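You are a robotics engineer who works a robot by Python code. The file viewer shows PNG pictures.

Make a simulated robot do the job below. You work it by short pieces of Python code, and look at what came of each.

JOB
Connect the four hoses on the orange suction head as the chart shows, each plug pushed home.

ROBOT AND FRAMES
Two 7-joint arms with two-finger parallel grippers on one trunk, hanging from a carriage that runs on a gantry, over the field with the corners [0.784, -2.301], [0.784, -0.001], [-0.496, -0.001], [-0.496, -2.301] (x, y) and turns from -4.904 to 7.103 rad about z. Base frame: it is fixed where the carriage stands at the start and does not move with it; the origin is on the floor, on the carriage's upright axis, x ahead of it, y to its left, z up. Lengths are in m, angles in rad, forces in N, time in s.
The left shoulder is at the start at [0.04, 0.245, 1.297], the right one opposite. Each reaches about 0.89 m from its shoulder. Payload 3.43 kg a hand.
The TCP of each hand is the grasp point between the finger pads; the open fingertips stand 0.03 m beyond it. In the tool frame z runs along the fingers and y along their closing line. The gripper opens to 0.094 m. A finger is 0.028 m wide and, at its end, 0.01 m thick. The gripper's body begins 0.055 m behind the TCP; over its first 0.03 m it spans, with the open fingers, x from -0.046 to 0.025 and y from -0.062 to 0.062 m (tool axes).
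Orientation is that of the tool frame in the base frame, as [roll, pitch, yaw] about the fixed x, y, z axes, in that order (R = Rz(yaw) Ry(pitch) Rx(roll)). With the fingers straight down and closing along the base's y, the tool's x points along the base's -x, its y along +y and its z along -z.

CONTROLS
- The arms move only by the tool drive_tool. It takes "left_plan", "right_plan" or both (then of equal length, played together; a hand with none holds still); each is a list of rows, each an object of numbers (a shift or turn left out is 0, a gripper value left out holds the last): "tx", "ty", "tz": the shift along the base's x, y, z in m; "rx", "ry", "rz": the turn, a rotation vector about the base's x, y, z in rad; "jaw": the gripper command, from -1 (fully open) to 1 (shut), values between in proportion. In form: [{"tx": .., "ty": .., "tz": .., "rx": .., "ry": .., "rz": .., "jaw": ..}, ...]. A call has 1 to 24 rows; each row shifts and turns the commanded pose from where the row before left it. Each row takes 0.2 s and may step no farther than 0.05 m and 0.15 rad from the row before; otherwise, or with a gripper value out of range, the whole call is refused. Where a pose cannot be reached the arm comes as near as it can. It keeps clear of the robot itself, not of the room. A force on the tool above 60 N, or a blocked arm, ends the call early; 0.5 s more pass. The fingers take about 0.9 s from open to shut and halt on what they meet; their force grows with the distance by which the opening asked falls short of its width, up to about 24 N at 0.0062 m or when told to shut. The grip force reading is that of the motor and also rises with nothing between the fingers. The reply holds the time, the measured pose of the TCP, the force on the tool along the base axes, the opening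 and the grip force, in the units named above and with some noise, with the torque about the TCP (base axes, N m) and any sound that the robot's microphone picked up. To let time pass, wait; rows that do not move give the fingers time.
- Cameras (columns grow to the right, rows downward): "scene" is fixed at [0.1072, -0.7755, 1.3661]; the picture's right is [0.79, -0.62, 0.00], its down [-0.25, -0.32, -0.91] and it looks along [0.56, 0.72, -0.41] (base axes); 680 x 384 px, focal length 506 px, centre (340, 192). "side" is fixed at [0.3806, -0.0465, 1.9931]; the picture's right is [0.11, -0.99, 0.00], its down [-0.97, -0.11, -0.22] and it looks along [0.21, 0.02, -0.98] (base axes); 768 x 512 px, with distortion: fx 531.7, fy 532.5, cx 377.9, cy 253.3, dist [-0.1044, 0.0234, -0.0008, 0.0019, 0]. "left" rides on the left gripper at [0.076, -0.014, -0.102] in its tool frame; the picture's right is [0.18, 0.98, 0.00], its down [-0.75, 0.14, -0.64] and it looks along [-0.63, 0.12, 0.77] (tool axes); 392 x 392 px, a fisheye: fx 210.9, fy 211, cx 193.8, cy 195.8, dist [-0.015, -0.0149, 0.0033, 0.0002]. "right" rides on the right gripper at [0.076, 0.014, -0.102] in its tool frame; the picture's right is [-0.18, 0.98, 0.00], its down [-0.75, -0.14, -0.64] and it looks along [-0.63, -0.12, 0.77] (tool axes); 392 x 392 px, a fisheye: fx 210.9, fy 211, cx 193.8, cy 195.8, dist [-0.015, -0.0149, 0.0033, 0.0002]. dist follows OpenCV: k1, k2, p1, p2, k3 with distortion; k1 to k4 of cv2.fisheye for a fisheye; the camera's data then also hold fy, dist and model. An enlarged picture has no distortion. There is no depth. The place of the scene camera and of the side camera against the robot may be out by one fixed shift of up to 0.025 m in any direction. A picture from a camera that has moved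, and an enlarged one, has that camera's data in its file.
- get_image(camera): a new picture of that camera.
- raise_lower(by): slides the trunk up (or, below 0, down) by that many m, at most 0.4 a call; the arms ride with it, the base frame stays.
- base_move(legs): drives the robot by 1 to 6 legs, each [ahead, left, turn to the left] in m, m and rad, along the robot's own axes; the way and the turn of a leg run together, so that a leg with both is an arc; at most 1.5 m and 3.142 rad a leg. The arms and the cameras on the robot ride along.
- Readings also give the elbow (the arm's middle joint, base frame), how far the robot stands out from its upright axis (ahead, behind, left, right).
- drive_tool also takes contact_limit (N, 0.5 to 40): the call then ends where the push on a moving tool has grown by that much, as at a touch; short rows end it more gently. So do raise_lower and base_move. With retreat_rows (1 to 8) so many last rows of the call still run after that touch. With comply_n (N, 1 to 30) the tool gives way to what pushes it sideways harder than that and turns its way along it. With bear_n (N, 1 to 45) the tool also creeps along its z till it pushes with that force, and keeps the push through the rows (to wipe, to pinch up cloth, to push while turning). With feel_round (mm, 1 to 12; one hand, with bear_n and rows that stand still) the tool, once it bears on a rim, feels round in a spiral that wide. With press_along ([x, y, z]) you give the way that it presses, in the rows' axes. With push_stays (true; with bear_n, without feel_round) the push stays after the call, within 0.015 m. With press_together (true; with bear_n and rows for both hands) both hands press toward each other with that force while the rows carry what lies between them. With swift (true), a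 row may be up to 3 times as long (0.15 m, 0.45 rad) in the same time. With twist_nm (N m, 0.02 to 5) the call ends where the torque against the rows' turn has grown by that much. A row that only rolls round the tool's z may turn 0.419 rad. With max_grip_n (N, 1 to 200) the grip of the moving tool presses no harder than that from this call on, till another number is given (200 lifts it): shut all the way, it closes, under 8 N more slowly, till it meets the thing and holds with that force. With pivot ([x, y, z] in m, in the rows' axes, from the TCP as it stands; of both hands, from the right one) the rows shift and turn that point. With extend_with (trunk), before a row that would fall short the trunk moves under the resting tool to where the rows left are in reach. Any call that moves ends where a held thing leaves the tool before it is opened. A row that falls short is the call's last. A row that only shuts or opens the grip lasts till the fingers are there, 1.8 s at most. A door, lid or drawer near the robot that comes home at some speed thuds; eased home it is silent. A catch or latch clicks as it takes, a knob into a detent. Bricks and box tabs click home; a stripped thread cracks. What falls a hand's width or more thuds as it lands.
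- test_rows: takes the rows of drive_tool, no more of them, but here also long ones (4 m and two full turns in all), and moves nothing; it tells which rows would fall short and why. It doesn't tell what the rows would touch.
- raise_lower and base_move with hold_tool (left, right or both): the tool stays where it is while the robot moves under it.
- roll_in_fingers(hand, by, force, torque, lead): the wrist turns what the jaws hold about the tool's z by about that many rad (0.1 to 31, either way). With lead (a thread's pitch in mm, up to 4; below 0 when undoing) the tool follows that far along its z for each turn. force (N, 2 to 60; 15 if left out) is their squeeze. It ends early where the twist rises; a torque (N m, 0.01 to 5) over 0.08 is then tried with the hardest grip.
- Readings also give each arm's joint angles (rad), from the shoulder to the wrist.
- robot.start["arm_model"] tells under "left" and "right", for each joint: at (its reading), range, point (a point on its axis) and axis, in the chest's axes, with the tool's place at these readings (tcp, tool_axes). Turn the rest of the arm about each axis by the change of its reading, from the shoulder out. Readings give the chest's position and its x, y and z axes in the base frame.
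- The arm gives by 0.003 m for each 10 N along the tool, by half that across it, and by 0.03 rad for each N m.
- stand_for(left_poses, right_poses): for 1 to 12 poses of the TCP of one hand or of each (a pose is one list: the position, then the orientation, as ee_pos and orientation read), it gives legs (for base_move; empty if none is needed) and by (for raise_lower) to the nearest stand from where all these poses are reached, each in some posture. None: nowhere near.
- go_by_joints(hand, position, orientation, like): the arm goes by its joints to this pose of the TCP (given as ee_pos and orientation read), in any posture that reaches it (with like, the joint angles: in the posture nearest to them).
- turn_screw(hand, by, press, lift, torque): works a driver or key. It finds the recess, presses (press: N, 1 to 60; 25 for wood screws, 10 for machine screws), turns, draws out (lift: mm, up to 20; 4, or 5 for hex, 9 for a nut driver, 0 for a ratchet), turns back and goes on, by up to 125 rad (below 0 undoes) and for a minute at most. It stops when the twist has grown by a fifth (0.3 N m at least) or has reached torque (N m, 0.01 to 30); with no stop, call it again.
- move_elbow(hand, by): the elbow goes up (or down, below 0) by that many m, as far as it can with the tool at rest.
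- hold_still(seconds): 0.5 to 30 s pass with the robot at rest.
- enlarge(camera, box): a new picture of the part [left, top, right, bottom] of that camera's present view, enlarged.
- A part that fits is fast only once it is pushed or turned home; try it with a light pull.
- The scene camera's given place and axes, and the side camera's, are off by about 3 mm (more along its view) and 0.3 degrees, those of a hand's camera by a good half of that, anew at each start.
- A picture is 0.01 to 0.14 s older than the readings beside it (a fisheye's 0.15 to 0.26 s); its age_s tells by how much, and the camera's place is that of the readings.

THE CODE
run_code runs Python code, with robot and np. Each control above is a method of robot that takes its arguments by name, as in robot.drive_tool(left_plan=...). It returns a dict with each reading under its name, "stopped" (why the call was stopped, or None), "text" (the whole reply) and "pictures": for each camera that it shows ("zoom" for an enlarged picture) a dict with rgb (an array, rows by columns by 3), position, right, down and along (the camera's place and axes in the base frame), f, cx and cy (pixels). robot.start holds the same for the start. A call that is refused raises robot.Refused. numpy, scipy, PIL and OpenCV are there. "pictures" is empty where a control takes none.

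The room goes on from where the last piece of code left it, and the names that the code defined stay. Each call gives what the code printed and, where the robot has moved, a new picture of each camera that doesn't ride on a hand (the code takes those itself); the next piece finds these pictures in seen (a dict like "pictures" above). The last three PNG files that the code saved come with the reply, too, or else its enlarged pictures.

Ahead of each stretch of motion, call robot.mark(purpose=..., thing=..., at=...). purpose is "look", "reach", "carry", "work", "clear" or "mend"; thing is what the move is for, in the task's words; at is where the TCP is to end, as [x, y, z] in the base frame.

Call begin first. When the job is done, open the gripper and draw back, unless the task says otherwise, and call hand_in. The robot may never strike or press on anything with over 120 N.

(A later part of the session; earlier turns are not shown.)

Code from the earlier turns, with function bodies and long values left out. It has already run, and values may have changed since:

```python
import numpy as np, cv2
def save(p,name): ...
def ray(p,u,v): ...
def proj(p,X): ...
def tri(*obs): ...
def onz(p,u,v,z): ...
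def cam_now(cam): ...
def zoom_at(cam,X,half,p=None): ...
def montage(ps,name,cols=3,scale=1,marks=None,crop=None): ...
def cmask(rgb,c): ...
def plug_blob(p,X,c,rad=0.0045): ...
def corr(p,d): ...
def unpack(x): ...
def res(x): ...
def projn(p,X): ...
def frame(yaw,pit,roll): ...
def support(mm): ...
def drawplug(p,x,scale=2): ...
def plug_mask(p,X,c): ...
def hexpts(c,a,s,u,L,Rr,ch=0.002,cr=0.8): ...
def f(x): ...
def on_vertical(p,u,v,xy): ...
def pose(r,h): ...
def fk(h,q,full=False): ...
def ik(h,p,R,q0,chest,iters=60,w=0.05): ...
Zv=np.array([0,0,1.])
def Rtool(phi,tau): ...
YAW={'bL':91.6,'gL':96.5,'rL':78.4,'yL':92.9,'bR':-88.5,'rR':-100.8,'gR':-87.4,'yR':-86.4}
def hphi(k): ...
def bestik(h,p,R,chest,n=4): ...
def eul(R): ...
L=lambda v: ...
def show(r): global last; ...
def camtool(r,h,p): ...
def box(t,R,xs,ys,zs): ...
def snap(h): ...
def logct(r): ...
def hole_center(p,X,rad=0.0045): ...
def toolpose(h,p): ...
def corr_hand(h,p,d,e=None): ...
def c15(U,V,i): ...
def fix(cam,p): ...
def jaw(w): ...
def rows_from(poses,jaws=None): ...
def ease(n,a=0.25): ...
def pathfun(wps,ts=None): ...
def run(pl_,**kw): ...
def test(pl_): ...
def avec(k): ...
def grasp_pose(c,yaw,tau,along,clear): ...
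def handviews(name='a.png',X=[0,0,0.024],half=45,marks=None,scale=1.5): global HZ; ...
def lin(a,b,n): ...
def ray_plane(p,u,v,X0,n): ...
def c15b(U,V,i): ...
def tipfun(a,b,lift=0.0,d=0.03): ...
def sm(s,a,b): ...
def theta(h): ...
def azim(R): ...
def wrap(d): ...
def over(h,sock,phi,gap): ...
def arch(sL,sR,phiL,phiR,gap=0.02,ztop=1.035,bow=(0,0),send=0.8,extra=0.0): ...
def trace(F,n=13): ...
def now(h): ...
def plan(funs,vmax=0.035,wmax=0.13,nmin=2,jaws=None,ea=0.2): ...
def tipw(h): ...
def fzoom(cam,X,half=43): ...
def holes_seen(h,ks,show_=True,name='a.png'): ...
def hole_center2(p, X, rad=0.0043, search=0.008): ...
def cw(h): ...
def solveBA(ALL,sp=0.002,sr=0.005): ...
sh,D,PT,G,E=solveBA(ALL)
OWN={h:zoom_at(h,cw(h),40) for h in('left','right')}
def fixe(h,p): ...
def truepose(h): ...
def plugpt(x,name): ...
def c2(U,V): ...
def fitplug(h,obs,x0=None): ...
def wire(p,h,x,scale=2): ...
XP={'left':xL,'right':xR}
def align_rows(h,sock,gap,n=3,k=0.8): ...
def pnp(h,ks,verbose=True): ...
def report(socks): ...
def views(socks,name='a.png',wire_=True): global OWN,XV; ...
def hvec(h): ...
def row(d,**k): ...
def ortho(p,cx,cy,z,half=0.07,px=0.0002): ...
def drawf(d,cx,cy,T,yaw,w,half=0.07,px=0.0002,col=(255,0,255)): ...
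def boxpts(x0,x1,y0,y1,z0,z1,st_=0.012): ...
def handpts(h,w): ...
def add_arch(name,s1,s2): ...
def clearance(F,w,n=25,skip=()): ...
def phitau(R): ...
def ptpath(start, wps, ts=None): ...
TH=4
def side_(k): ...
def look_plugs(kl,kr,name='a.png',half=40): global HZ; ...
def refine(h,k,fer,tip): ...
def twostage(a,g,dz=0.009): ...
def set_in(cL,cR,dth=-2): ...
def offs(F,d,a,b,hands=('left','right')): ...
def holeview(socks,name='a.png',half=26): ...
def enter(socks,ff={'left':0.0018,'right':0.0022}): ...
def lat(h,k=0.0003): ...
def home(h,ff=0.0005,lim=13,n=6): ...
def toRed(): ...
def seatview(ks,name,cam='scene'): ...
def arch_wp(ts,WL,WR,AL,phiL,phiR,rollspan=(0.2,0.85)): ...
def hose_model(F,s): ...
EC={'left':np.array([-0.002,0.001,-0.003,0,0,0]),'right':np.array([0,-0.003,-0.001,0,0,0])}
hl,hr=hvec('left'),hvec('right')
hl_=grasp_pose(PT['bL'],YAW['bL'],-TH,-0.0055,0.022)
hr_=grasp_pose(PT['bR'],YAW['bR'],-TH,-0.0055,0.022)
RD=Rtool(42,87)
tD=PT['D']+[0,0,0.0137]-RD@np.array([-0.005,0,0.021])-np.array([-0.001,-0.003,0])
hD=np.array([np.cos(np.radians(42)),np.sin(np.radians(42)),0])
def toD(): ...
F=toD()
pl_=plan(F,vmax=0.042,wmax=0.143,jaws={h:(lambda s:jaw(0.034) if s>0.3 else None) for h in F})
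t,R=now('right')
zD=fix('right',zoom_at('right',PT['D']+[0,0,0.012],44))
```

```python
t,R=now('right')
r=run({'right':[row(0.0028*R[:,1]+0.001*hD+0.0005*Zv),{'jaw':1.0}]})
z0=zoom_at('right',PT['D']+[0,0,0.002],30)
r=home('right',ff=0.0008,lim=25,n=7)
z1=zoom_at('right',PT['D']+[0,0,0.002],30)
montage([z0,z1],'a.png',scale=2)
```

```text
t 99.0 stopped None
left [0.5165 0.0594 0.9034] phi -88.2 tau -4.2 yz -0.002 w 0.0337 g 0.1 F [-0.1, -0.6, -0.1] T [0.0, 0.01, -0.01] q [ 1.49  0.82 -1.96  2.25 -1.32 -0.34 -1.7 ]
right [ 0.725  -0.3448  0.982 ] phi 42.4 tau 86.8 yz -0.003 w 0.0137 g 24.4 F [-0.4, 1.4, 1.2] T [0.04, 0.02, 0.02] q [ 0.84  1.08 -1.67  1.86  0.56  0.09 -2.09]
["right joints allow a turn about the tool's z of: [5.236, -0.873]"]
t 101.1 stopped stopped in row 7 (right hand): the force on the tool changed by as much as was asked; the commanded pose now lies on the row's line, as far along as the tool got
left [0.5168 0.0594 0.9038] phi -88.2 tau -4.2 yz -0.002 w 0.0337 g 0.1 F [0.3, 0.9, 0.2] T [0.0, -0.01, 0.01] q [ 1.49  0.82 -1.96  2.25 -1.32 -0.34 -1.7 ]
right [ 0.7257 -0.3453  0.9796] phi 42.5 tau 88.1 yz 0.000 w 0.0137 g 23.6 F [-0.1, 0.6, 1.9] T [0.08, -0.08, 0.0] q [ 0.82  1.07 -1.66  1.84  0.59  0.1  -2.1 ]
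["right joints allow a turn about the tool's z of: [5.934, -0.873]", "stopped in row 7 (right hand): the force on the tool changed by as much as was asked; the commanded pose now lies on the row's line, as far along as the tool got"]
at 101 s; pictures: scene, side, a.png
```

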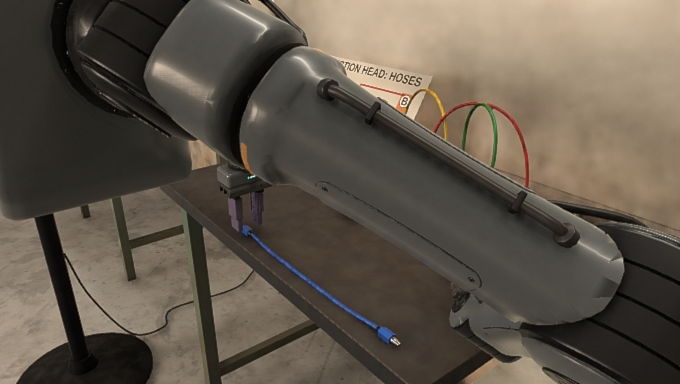

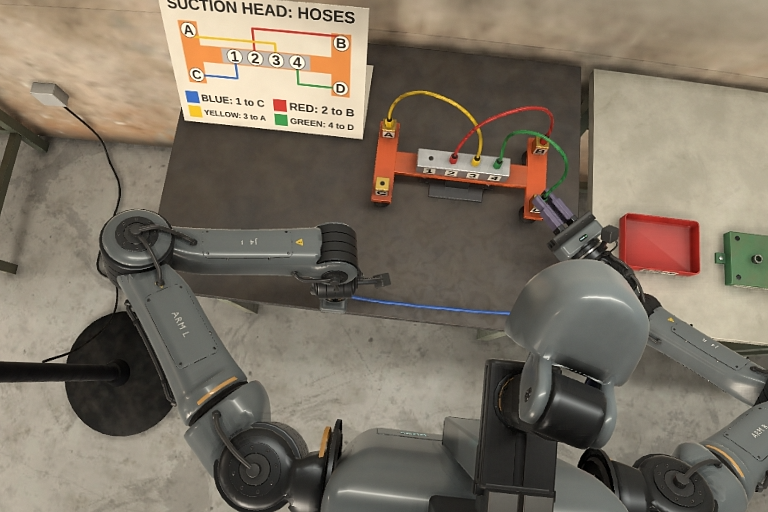

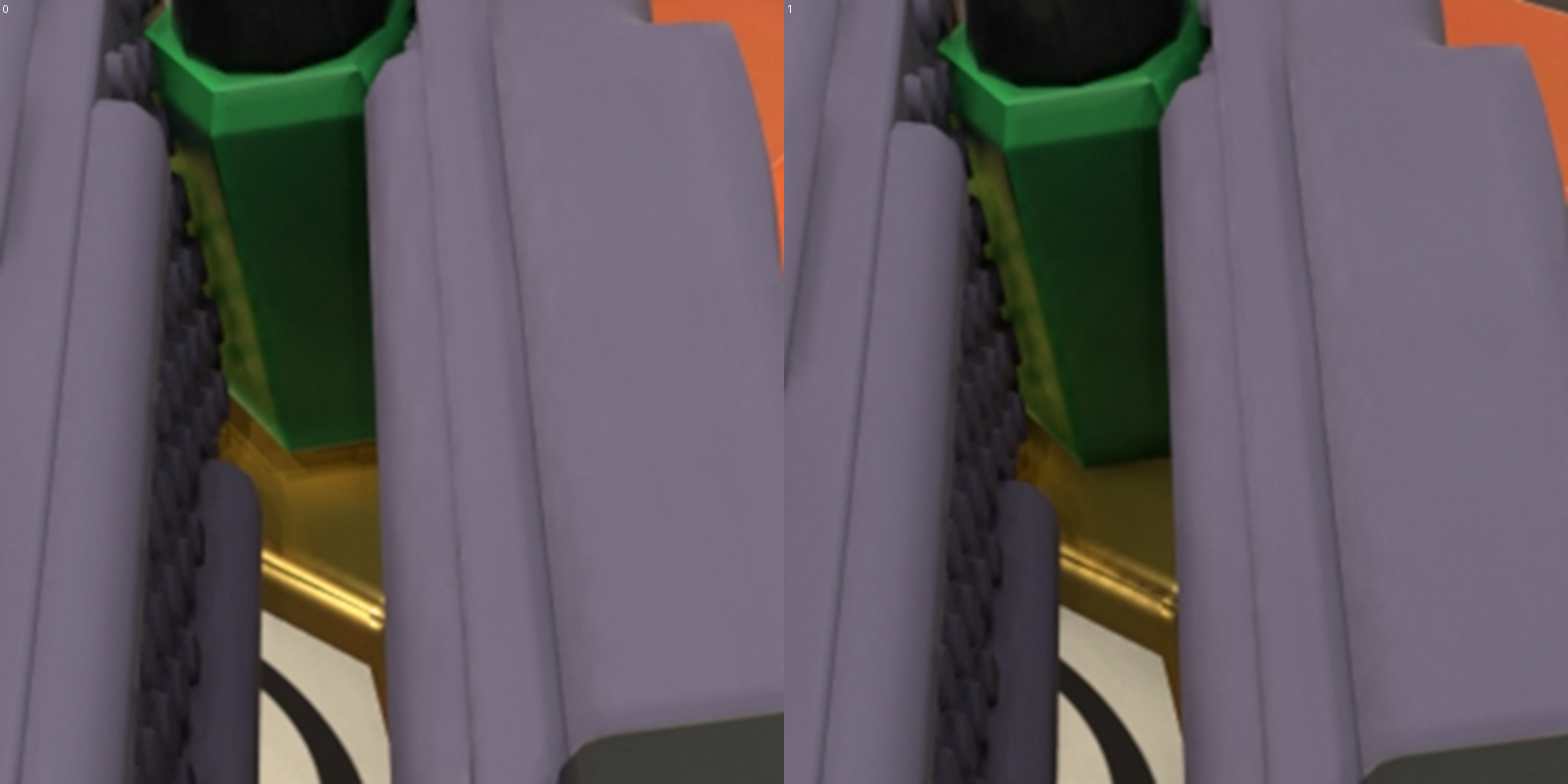

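```python
t_home=pose(last,'right')[0]
r=run({'right':[row(0.0025*Zv+0.0005*hD)]*3+[row(0.003*Zv-0.0003*hD)]*3},contact_limit=16)
print(pose(last,'right')[0]-t_home)
montage([zoom_at('right',PT['D']+[0,0,0.006],30)],'a.png',scale=2)
```

```text
t 103.1 stopped None
left [0.5165 0.0593 0.9035] phi -88.2 tau -4.2 yz -0.002 w 0.0337 g 0.0 F [1.3, 0.3, 0.9] T [-0.02, 0.0, 0.01] q [ 1.49  0.82 -1.96  2.25 -1.32 -0.34 -1.7 ]
right [ 0.725  -0.343   0.9926] phi 42.4 tau 87.0 yz -0.005 w 0.0137 g 24.2 F [-1.1, -0.2, 0.4] T [-0.02, 0.0, 0.0] q [ 0.84  1.1  -1.65  1.89  0.54  0.07 -2.09]
["right joints allow a turn about the tool's z of: [5.236, -0.873]", 'heard: pop']
[-0.0007  0.0023  0.013 ]
at 103 s; pictures: scene, side, a.png
```

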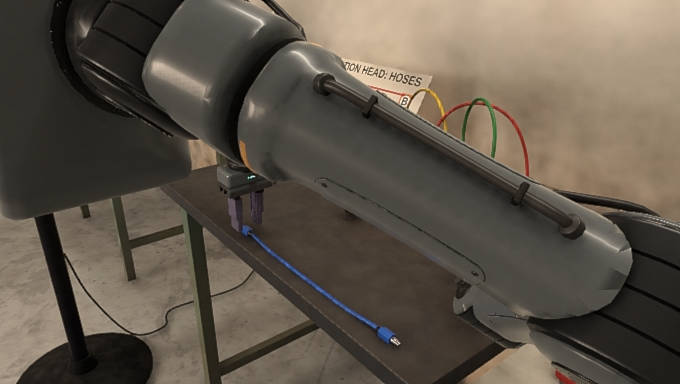

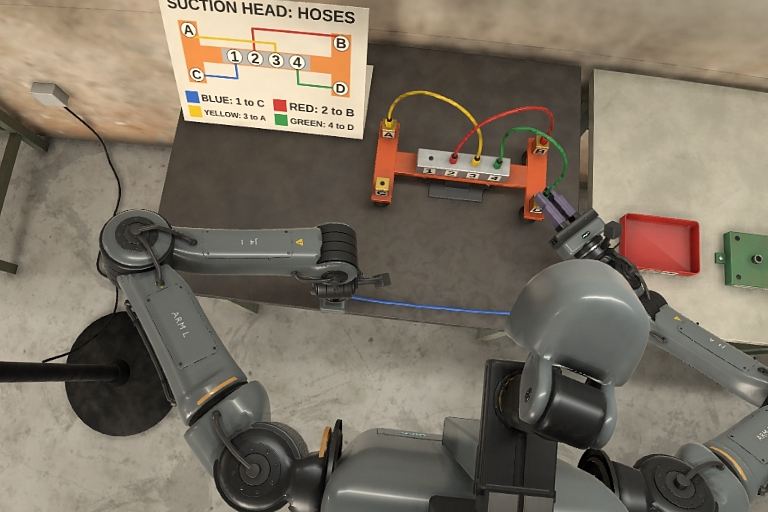

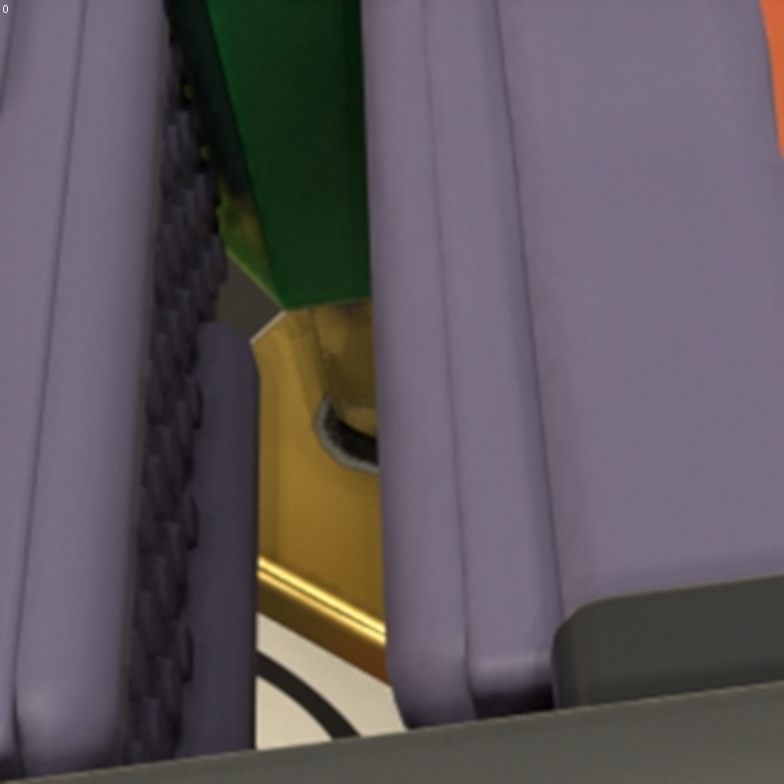

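```python
EC['right']=np.array([-0.001,-0.003,0,0,0,0])
for i in range(2): pnp('right','1C')
t,R=truepose('right');print(t,phitau(R))
XP['right']=np.r_[-0.0045,0,0.0215,np.radians(3),0,0]
report({'right':'D'});holeview({'right':'D'},'a.png',half=36)
montage([fixe('right',cam_now('right'))],'b.png',scale=2,marks=[PT[k] for k in 'AC1234BD'])
```

```text
right ['1', 'C'] corr [-0.0006 -0.0027 -0.     -0.0006 -0.0007 -0.0007] res [-0.2 -0.1  0.3  0.1]
right ['1', 'C'] corr [-0.0003 -0.0024 -0.0001 -0.0006 -0.0005 -0.0003] res [-0.1 -0.1  0.2  0.1]
[ 0.7258 -0.3452  0.9927] (np.float64(42.229435664028294), np.float64(86.88479321514609))
right tip-socket [ 0.0027  0.0011 -0.0002] axis [-0.0041  0.0015 -1.    ]
at 103 s; pictures: a.png, b.png
```

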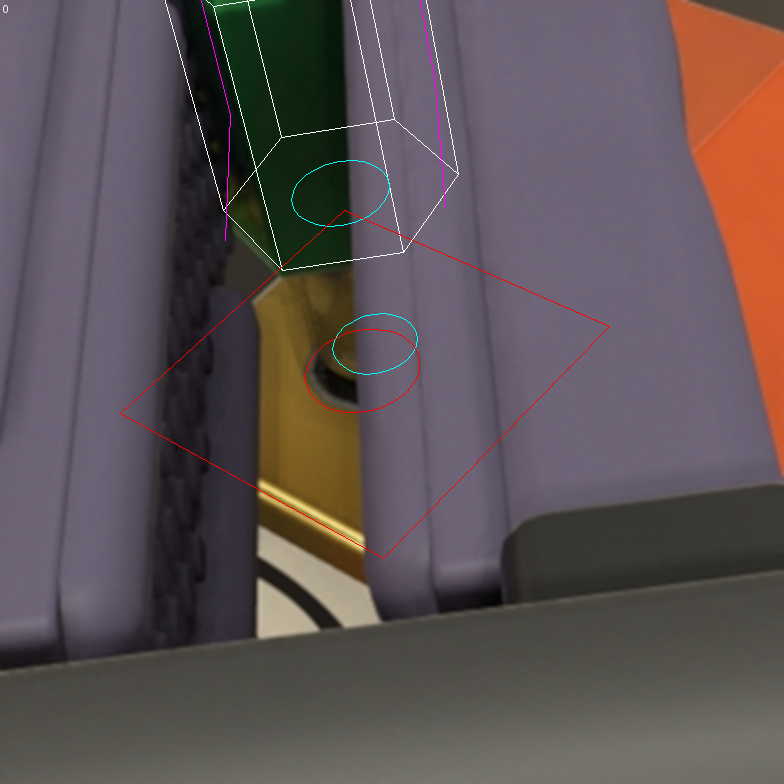

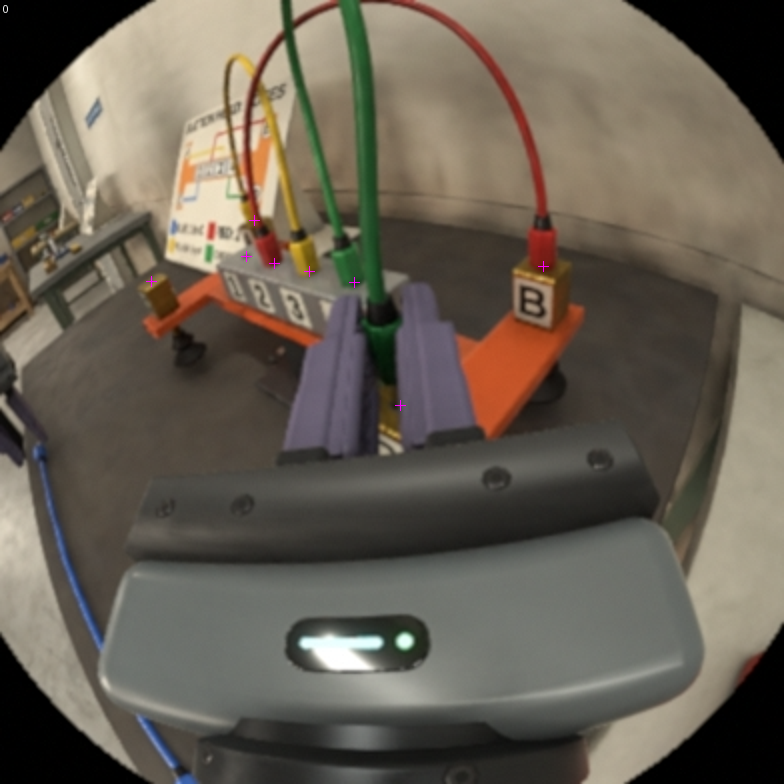

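```python
for z in (z0,z1,cam_now('right')):
    t_,R_=toolpose('right',z);print(t_,np.round(phitau(R_),2),t_+R_@[-0.0315,0,0.022])
print(pose(last,'right')[0])
zs_=fzoom('side',PT['D']+[0,0,0.02]);t,R=truepose('right')
montage([wire(zs_,'right',XP['right'])],'a.png')
OWN['right']=zoom_at('right',t+R@np.array([0,0,0.022]),40);montage([wire(fixe('right',OWN['right']),'right',XP['right'])],'b.png')
```

```text
[ 0.7239 -0.343   0.9804] [42.45 86.77] [ 0.7387 -0.3293  0.9477]
[ 0.7242 -0.343   0.9778] [42.36 87.92] [ 0.7396 -0.329   0.9455]
[ 0.7261 -0.3427  0.9928] [42.25 86.89] [ 0.741  -0.329   0.9602]
[ 0.725  -0.343   0.9926]
at 103 s; pictures: a.png, b.png
```

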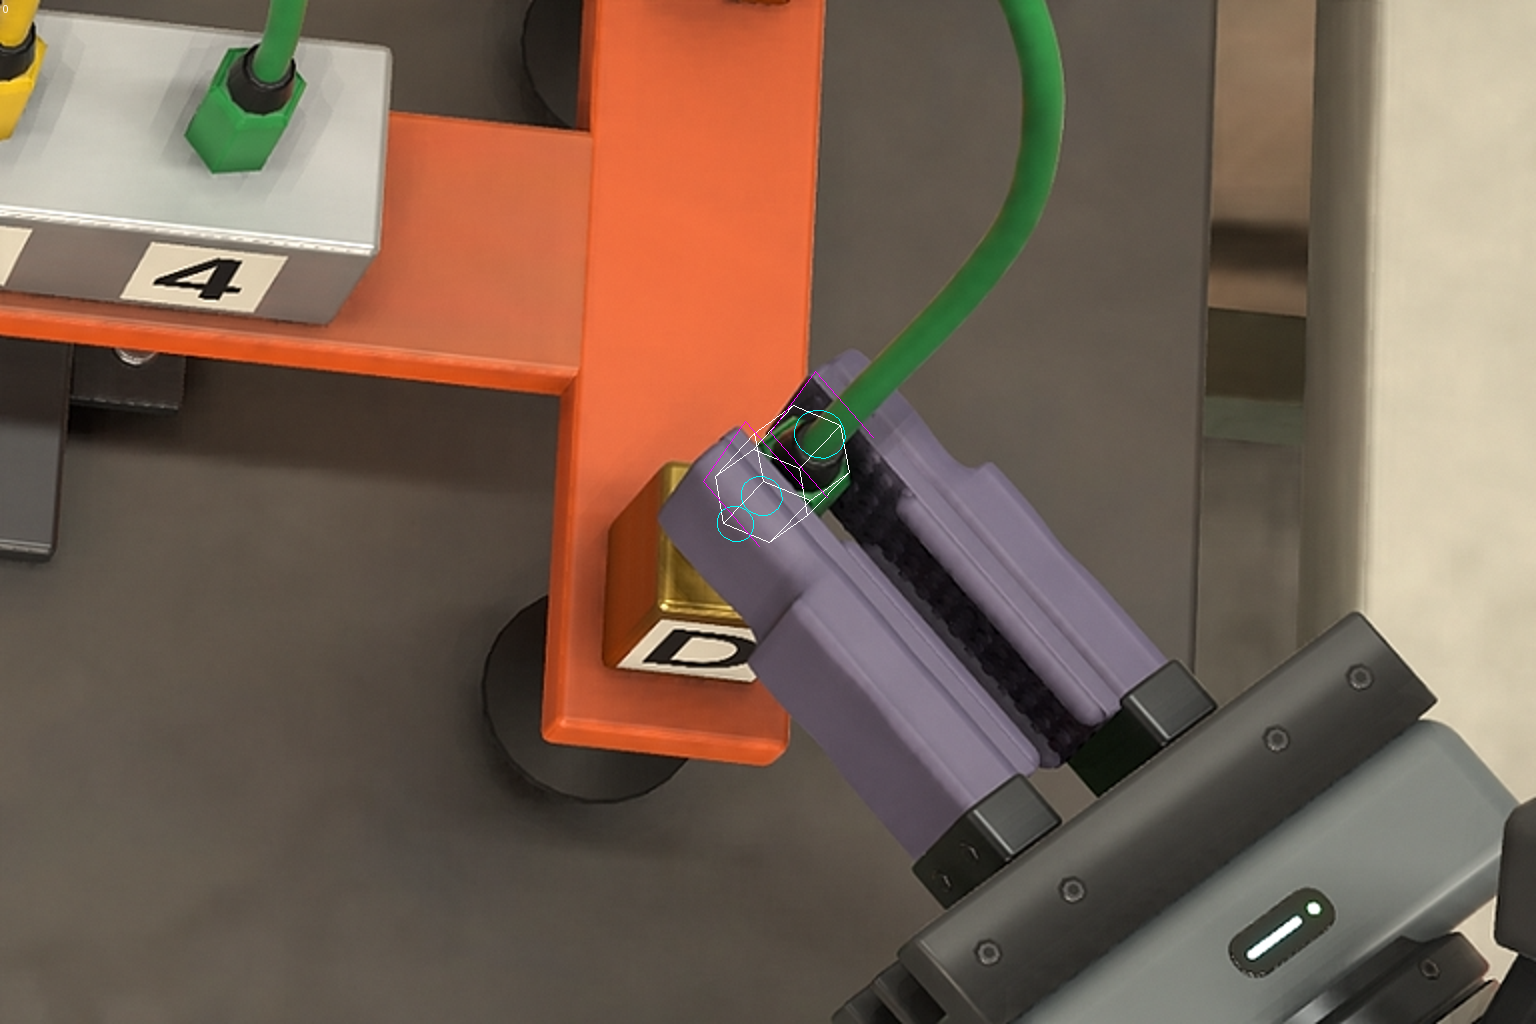

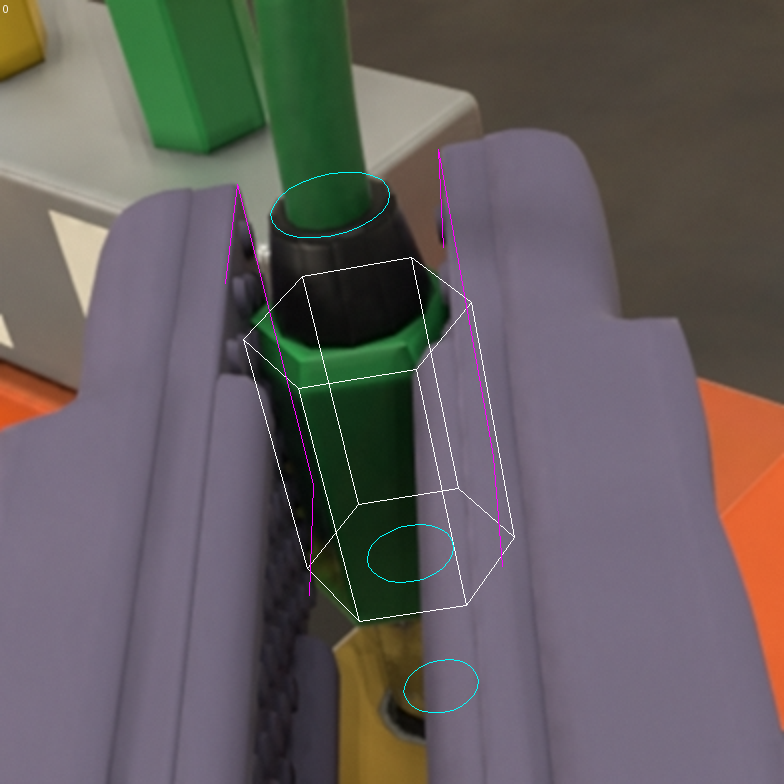

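```python
r=run({'right':[row([-0.0013,-0.0006,0]),row([0,0,-0.002])]+[row(-0.003*Zv-0.0005*hD)]*4},contact_limit=12)
pnp('right','1C');report({'right':'D'});holeview({'right':'D'},'a.png',half=30)
```

```text
t 104.7 stopped None
left [0.5178 0.0593 0.9026] phi -88.2 tau -4.2 yz -0.004 w 0.0337 g 0.0 F [-0.3, 0.2, -0.3] T [0.02, 0.0, -0.01] q [ 1.48  0.82 -1.96  2.24 -1.32 -0.34 -1.7 ]
right [ 0.725  -0.3442  0.9836] phi 42.6 tau 88.0 yz -0.006 w 0.0137 g 24.1 F [0.4, 1.9, 9.8] T [0.19, -0.17, 0.06] q [ 0.82  1.08 -1.65  1.86  0.57  0.1  -2.09]
["right joints allow a turn about the tool's z of: [5.236, -0.873]"]
right [] corr [-0.0003 -0.0024 -0.0001  0.      0.      0.    ] res []
right tip-socket [ 0.0005  0.0021 -0.009 ] axis [ 0.0078  0.0154 -0.9999]
at 105 s; pictures: scene, side, a.png
```

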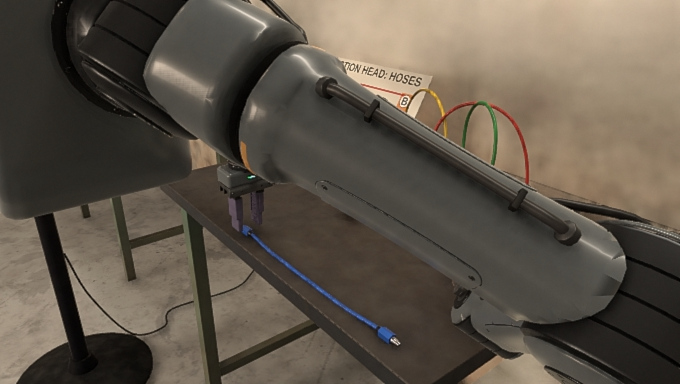

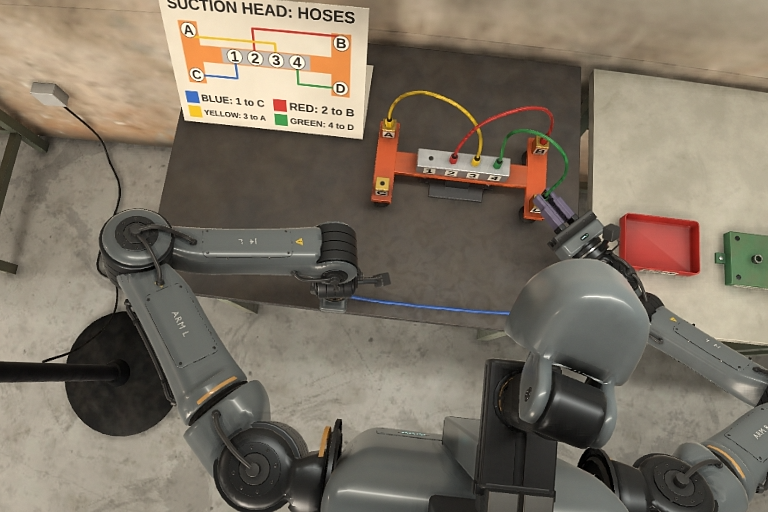

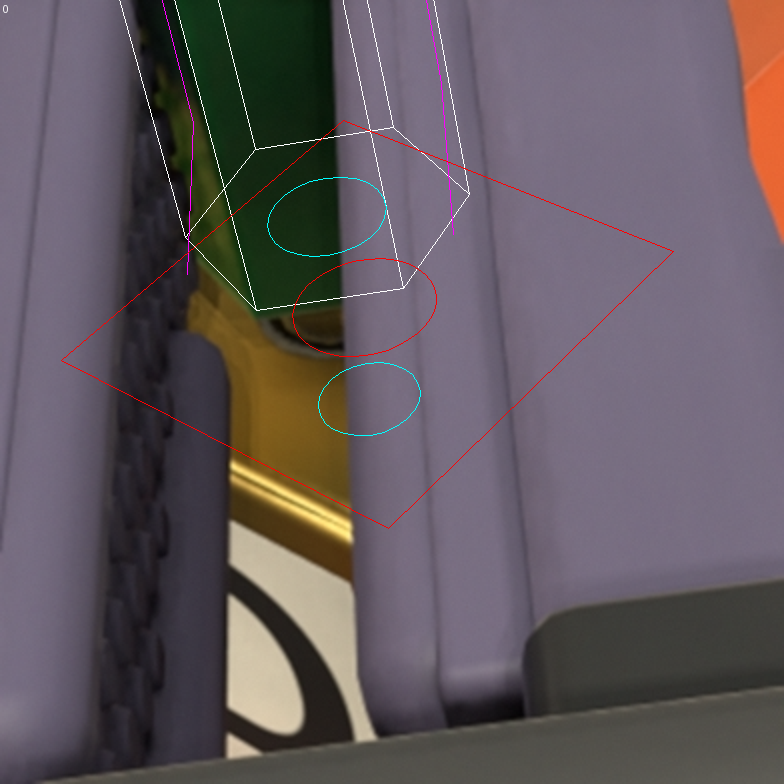

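```python
r=home('right',ff=0.0006,lim=16,n=7)
montage([z1,zoom_at('right',PT['D']+[0,0,0.002],30)],'a.png',scale=2)
```

```text
t 106.6 stopped stopped in row 7 (right hand): the force on the tool changed by as much as was asked; the commanded pose now lies on the row's line, as far along as the tool got
left [0.5175 0.0591 0.9029] phi -88.2 tau -4.2 yz -0.002 w 0.0337 g 0.1 F [0.1, -0.2, 0.1] T [0.03, 0.01, 0.01] q [ 1.49  0.82 -1.96  2.25 -1.32 -0.34 -1.7 ]
right [ 0.7243 -0.3443  0.9786] phi 42.7 tau 89.2 yz -0.003 w 0.0137 g 24.2 F [2.9, 1.5, -1.9] T [0.04, -0.07, -0.02] q [ 0.79  1.06 -1.64  1.83  0.6   0.13 -2.1 ]
["right joints allow a turn about the tool's z of: [5.934, -0.873]", 'heard: snap', "stopped in row 7 (right hand): the force on the tool changed by as much as was asked; the commanded pose now lies on the row's line, as far along as the tool got"]
at 107 s; pictures: scene, side, a.png
```

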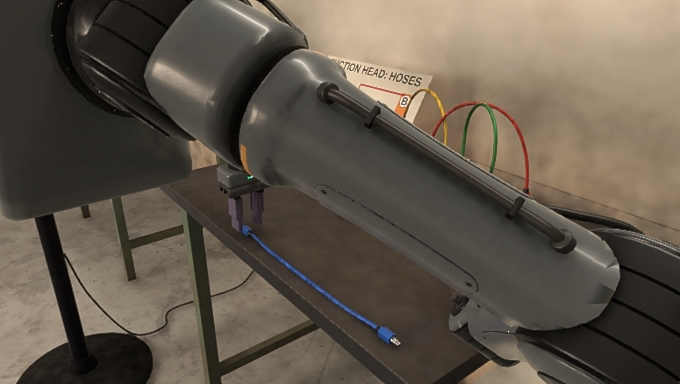

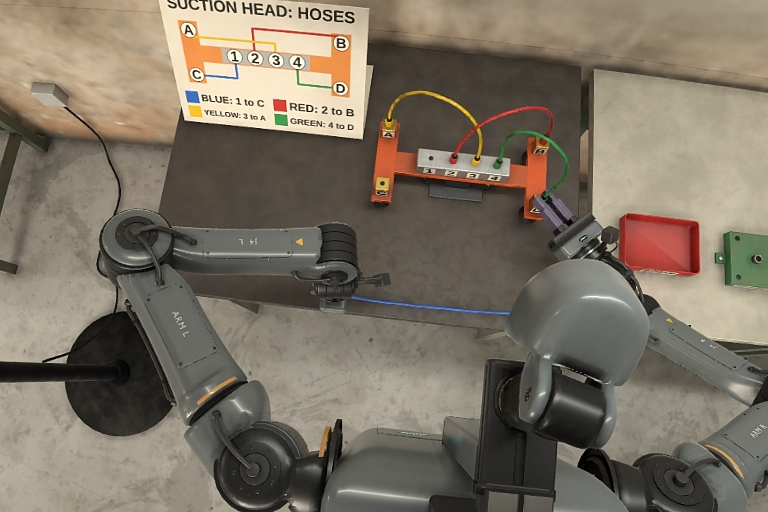

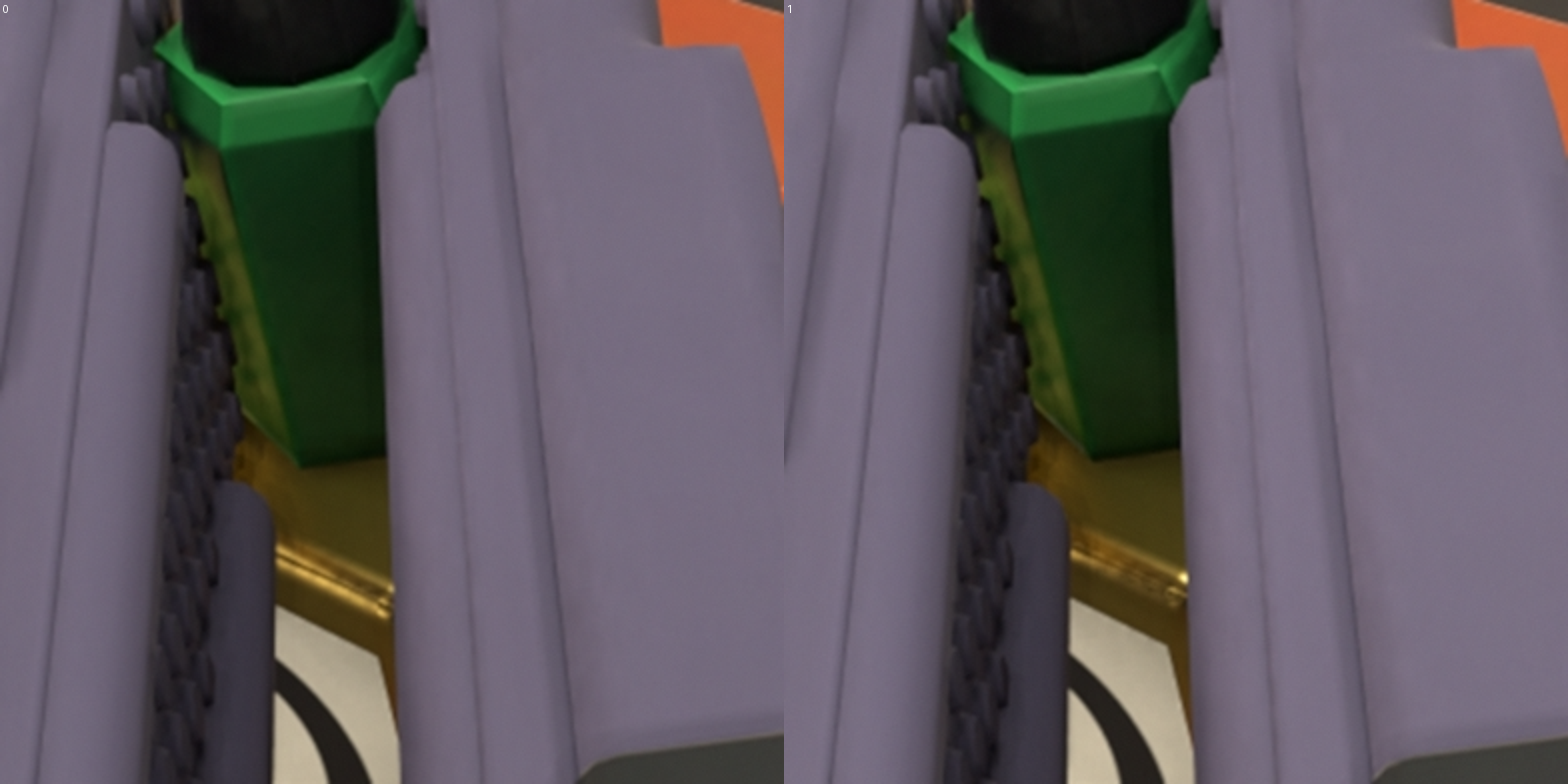

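```python
robot.mark(purpose='clear',thing='green hose',at=L(now('right')[0]-0.04*hD))
r=run({'right':[{'jaw':jaw(0.034)}]})
zDafter=zoom_at('right',PT['D']+[0,0,0.01],36)
b=now('right')
F={'right':ptpath(b,[(b[0]-0.038*b[1][:,2]+[0,0,0.005],44,86),([0.605,-0.372,0.985],66,50),([0.528,-0.347,0.945],87,8),(hr_[0],hphi('bR'),-TH)],[0,0.14,0.45,0.82,1])}
clearance(F,0.034,n=41);pl_=plan(F,vmax=0.042,wmax=0.143);test(pl_)
robot.mark(purpose='reach',thing='blue hose plugs',at=L(hr_[0]))
r=run(pl_)
look_plugs('bL','bR');montage([zDafter],'b.png',scale=2);seatview('234DB','c.png')
```

```text
t 107.9 stopped None
left [0.5154 0.0584 0.9032] phi -88.2 tau -4.2 yz -0.002 w 0.0337 g 0.0 F [-0.1, 0.3, -0.3] T [0.02, -0.01, 0.01] q [ 1.49  0.82 -1.96  2.25 -1.32 -0.34 -1.7 ]
right [ 0.723  -0.3441  0.9771] phi 42.7 tau 88.8 yz -0.001 w 0.0337 g 0.0 F [0.1, -1.4, -0.5] T [0.0, -0.01, 0.02] q [ 0.8   1.07 -1.64  1.84  0.59  0.12 -2.1 ]
["right joints allow a turn about the tool's z of: [5.934, -0.873]"]
{'r:D': (0.003, 0.0), 'r:table': (0.022, 1.0), 'r:green': (0.011, 0.0)}
17 every row is in reach
t 111.7 stopped None
left [0.5154 0.0585 0.9032] phi -88.2 tau -4.2 yz -0.002 w 0.0337 g 0.0 F [-0.1, -0.1, 0.5] T [0.01, 0.0, 0.03] q [ 1.49  0.82 -1.96  2.25 -1.32 -0.34 -1.7 ]
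right [ 0.5224 -0.3441  0.9026] phi 91.3 tau -4.0 yz -0.001 w 0.0337 g 0.0 F [-0.4, 0.5, -1.4] T [-0.02, 0.02, -0.01] q [ 1.51  0.65 -1.97  2.2  -1.31 -0.3  -1.64]
["right joints allow a turn about the tool's z of: [4.538, -1.396]"]
at 112 s; pictures: scene, side, a.png, b.png, c.png
```

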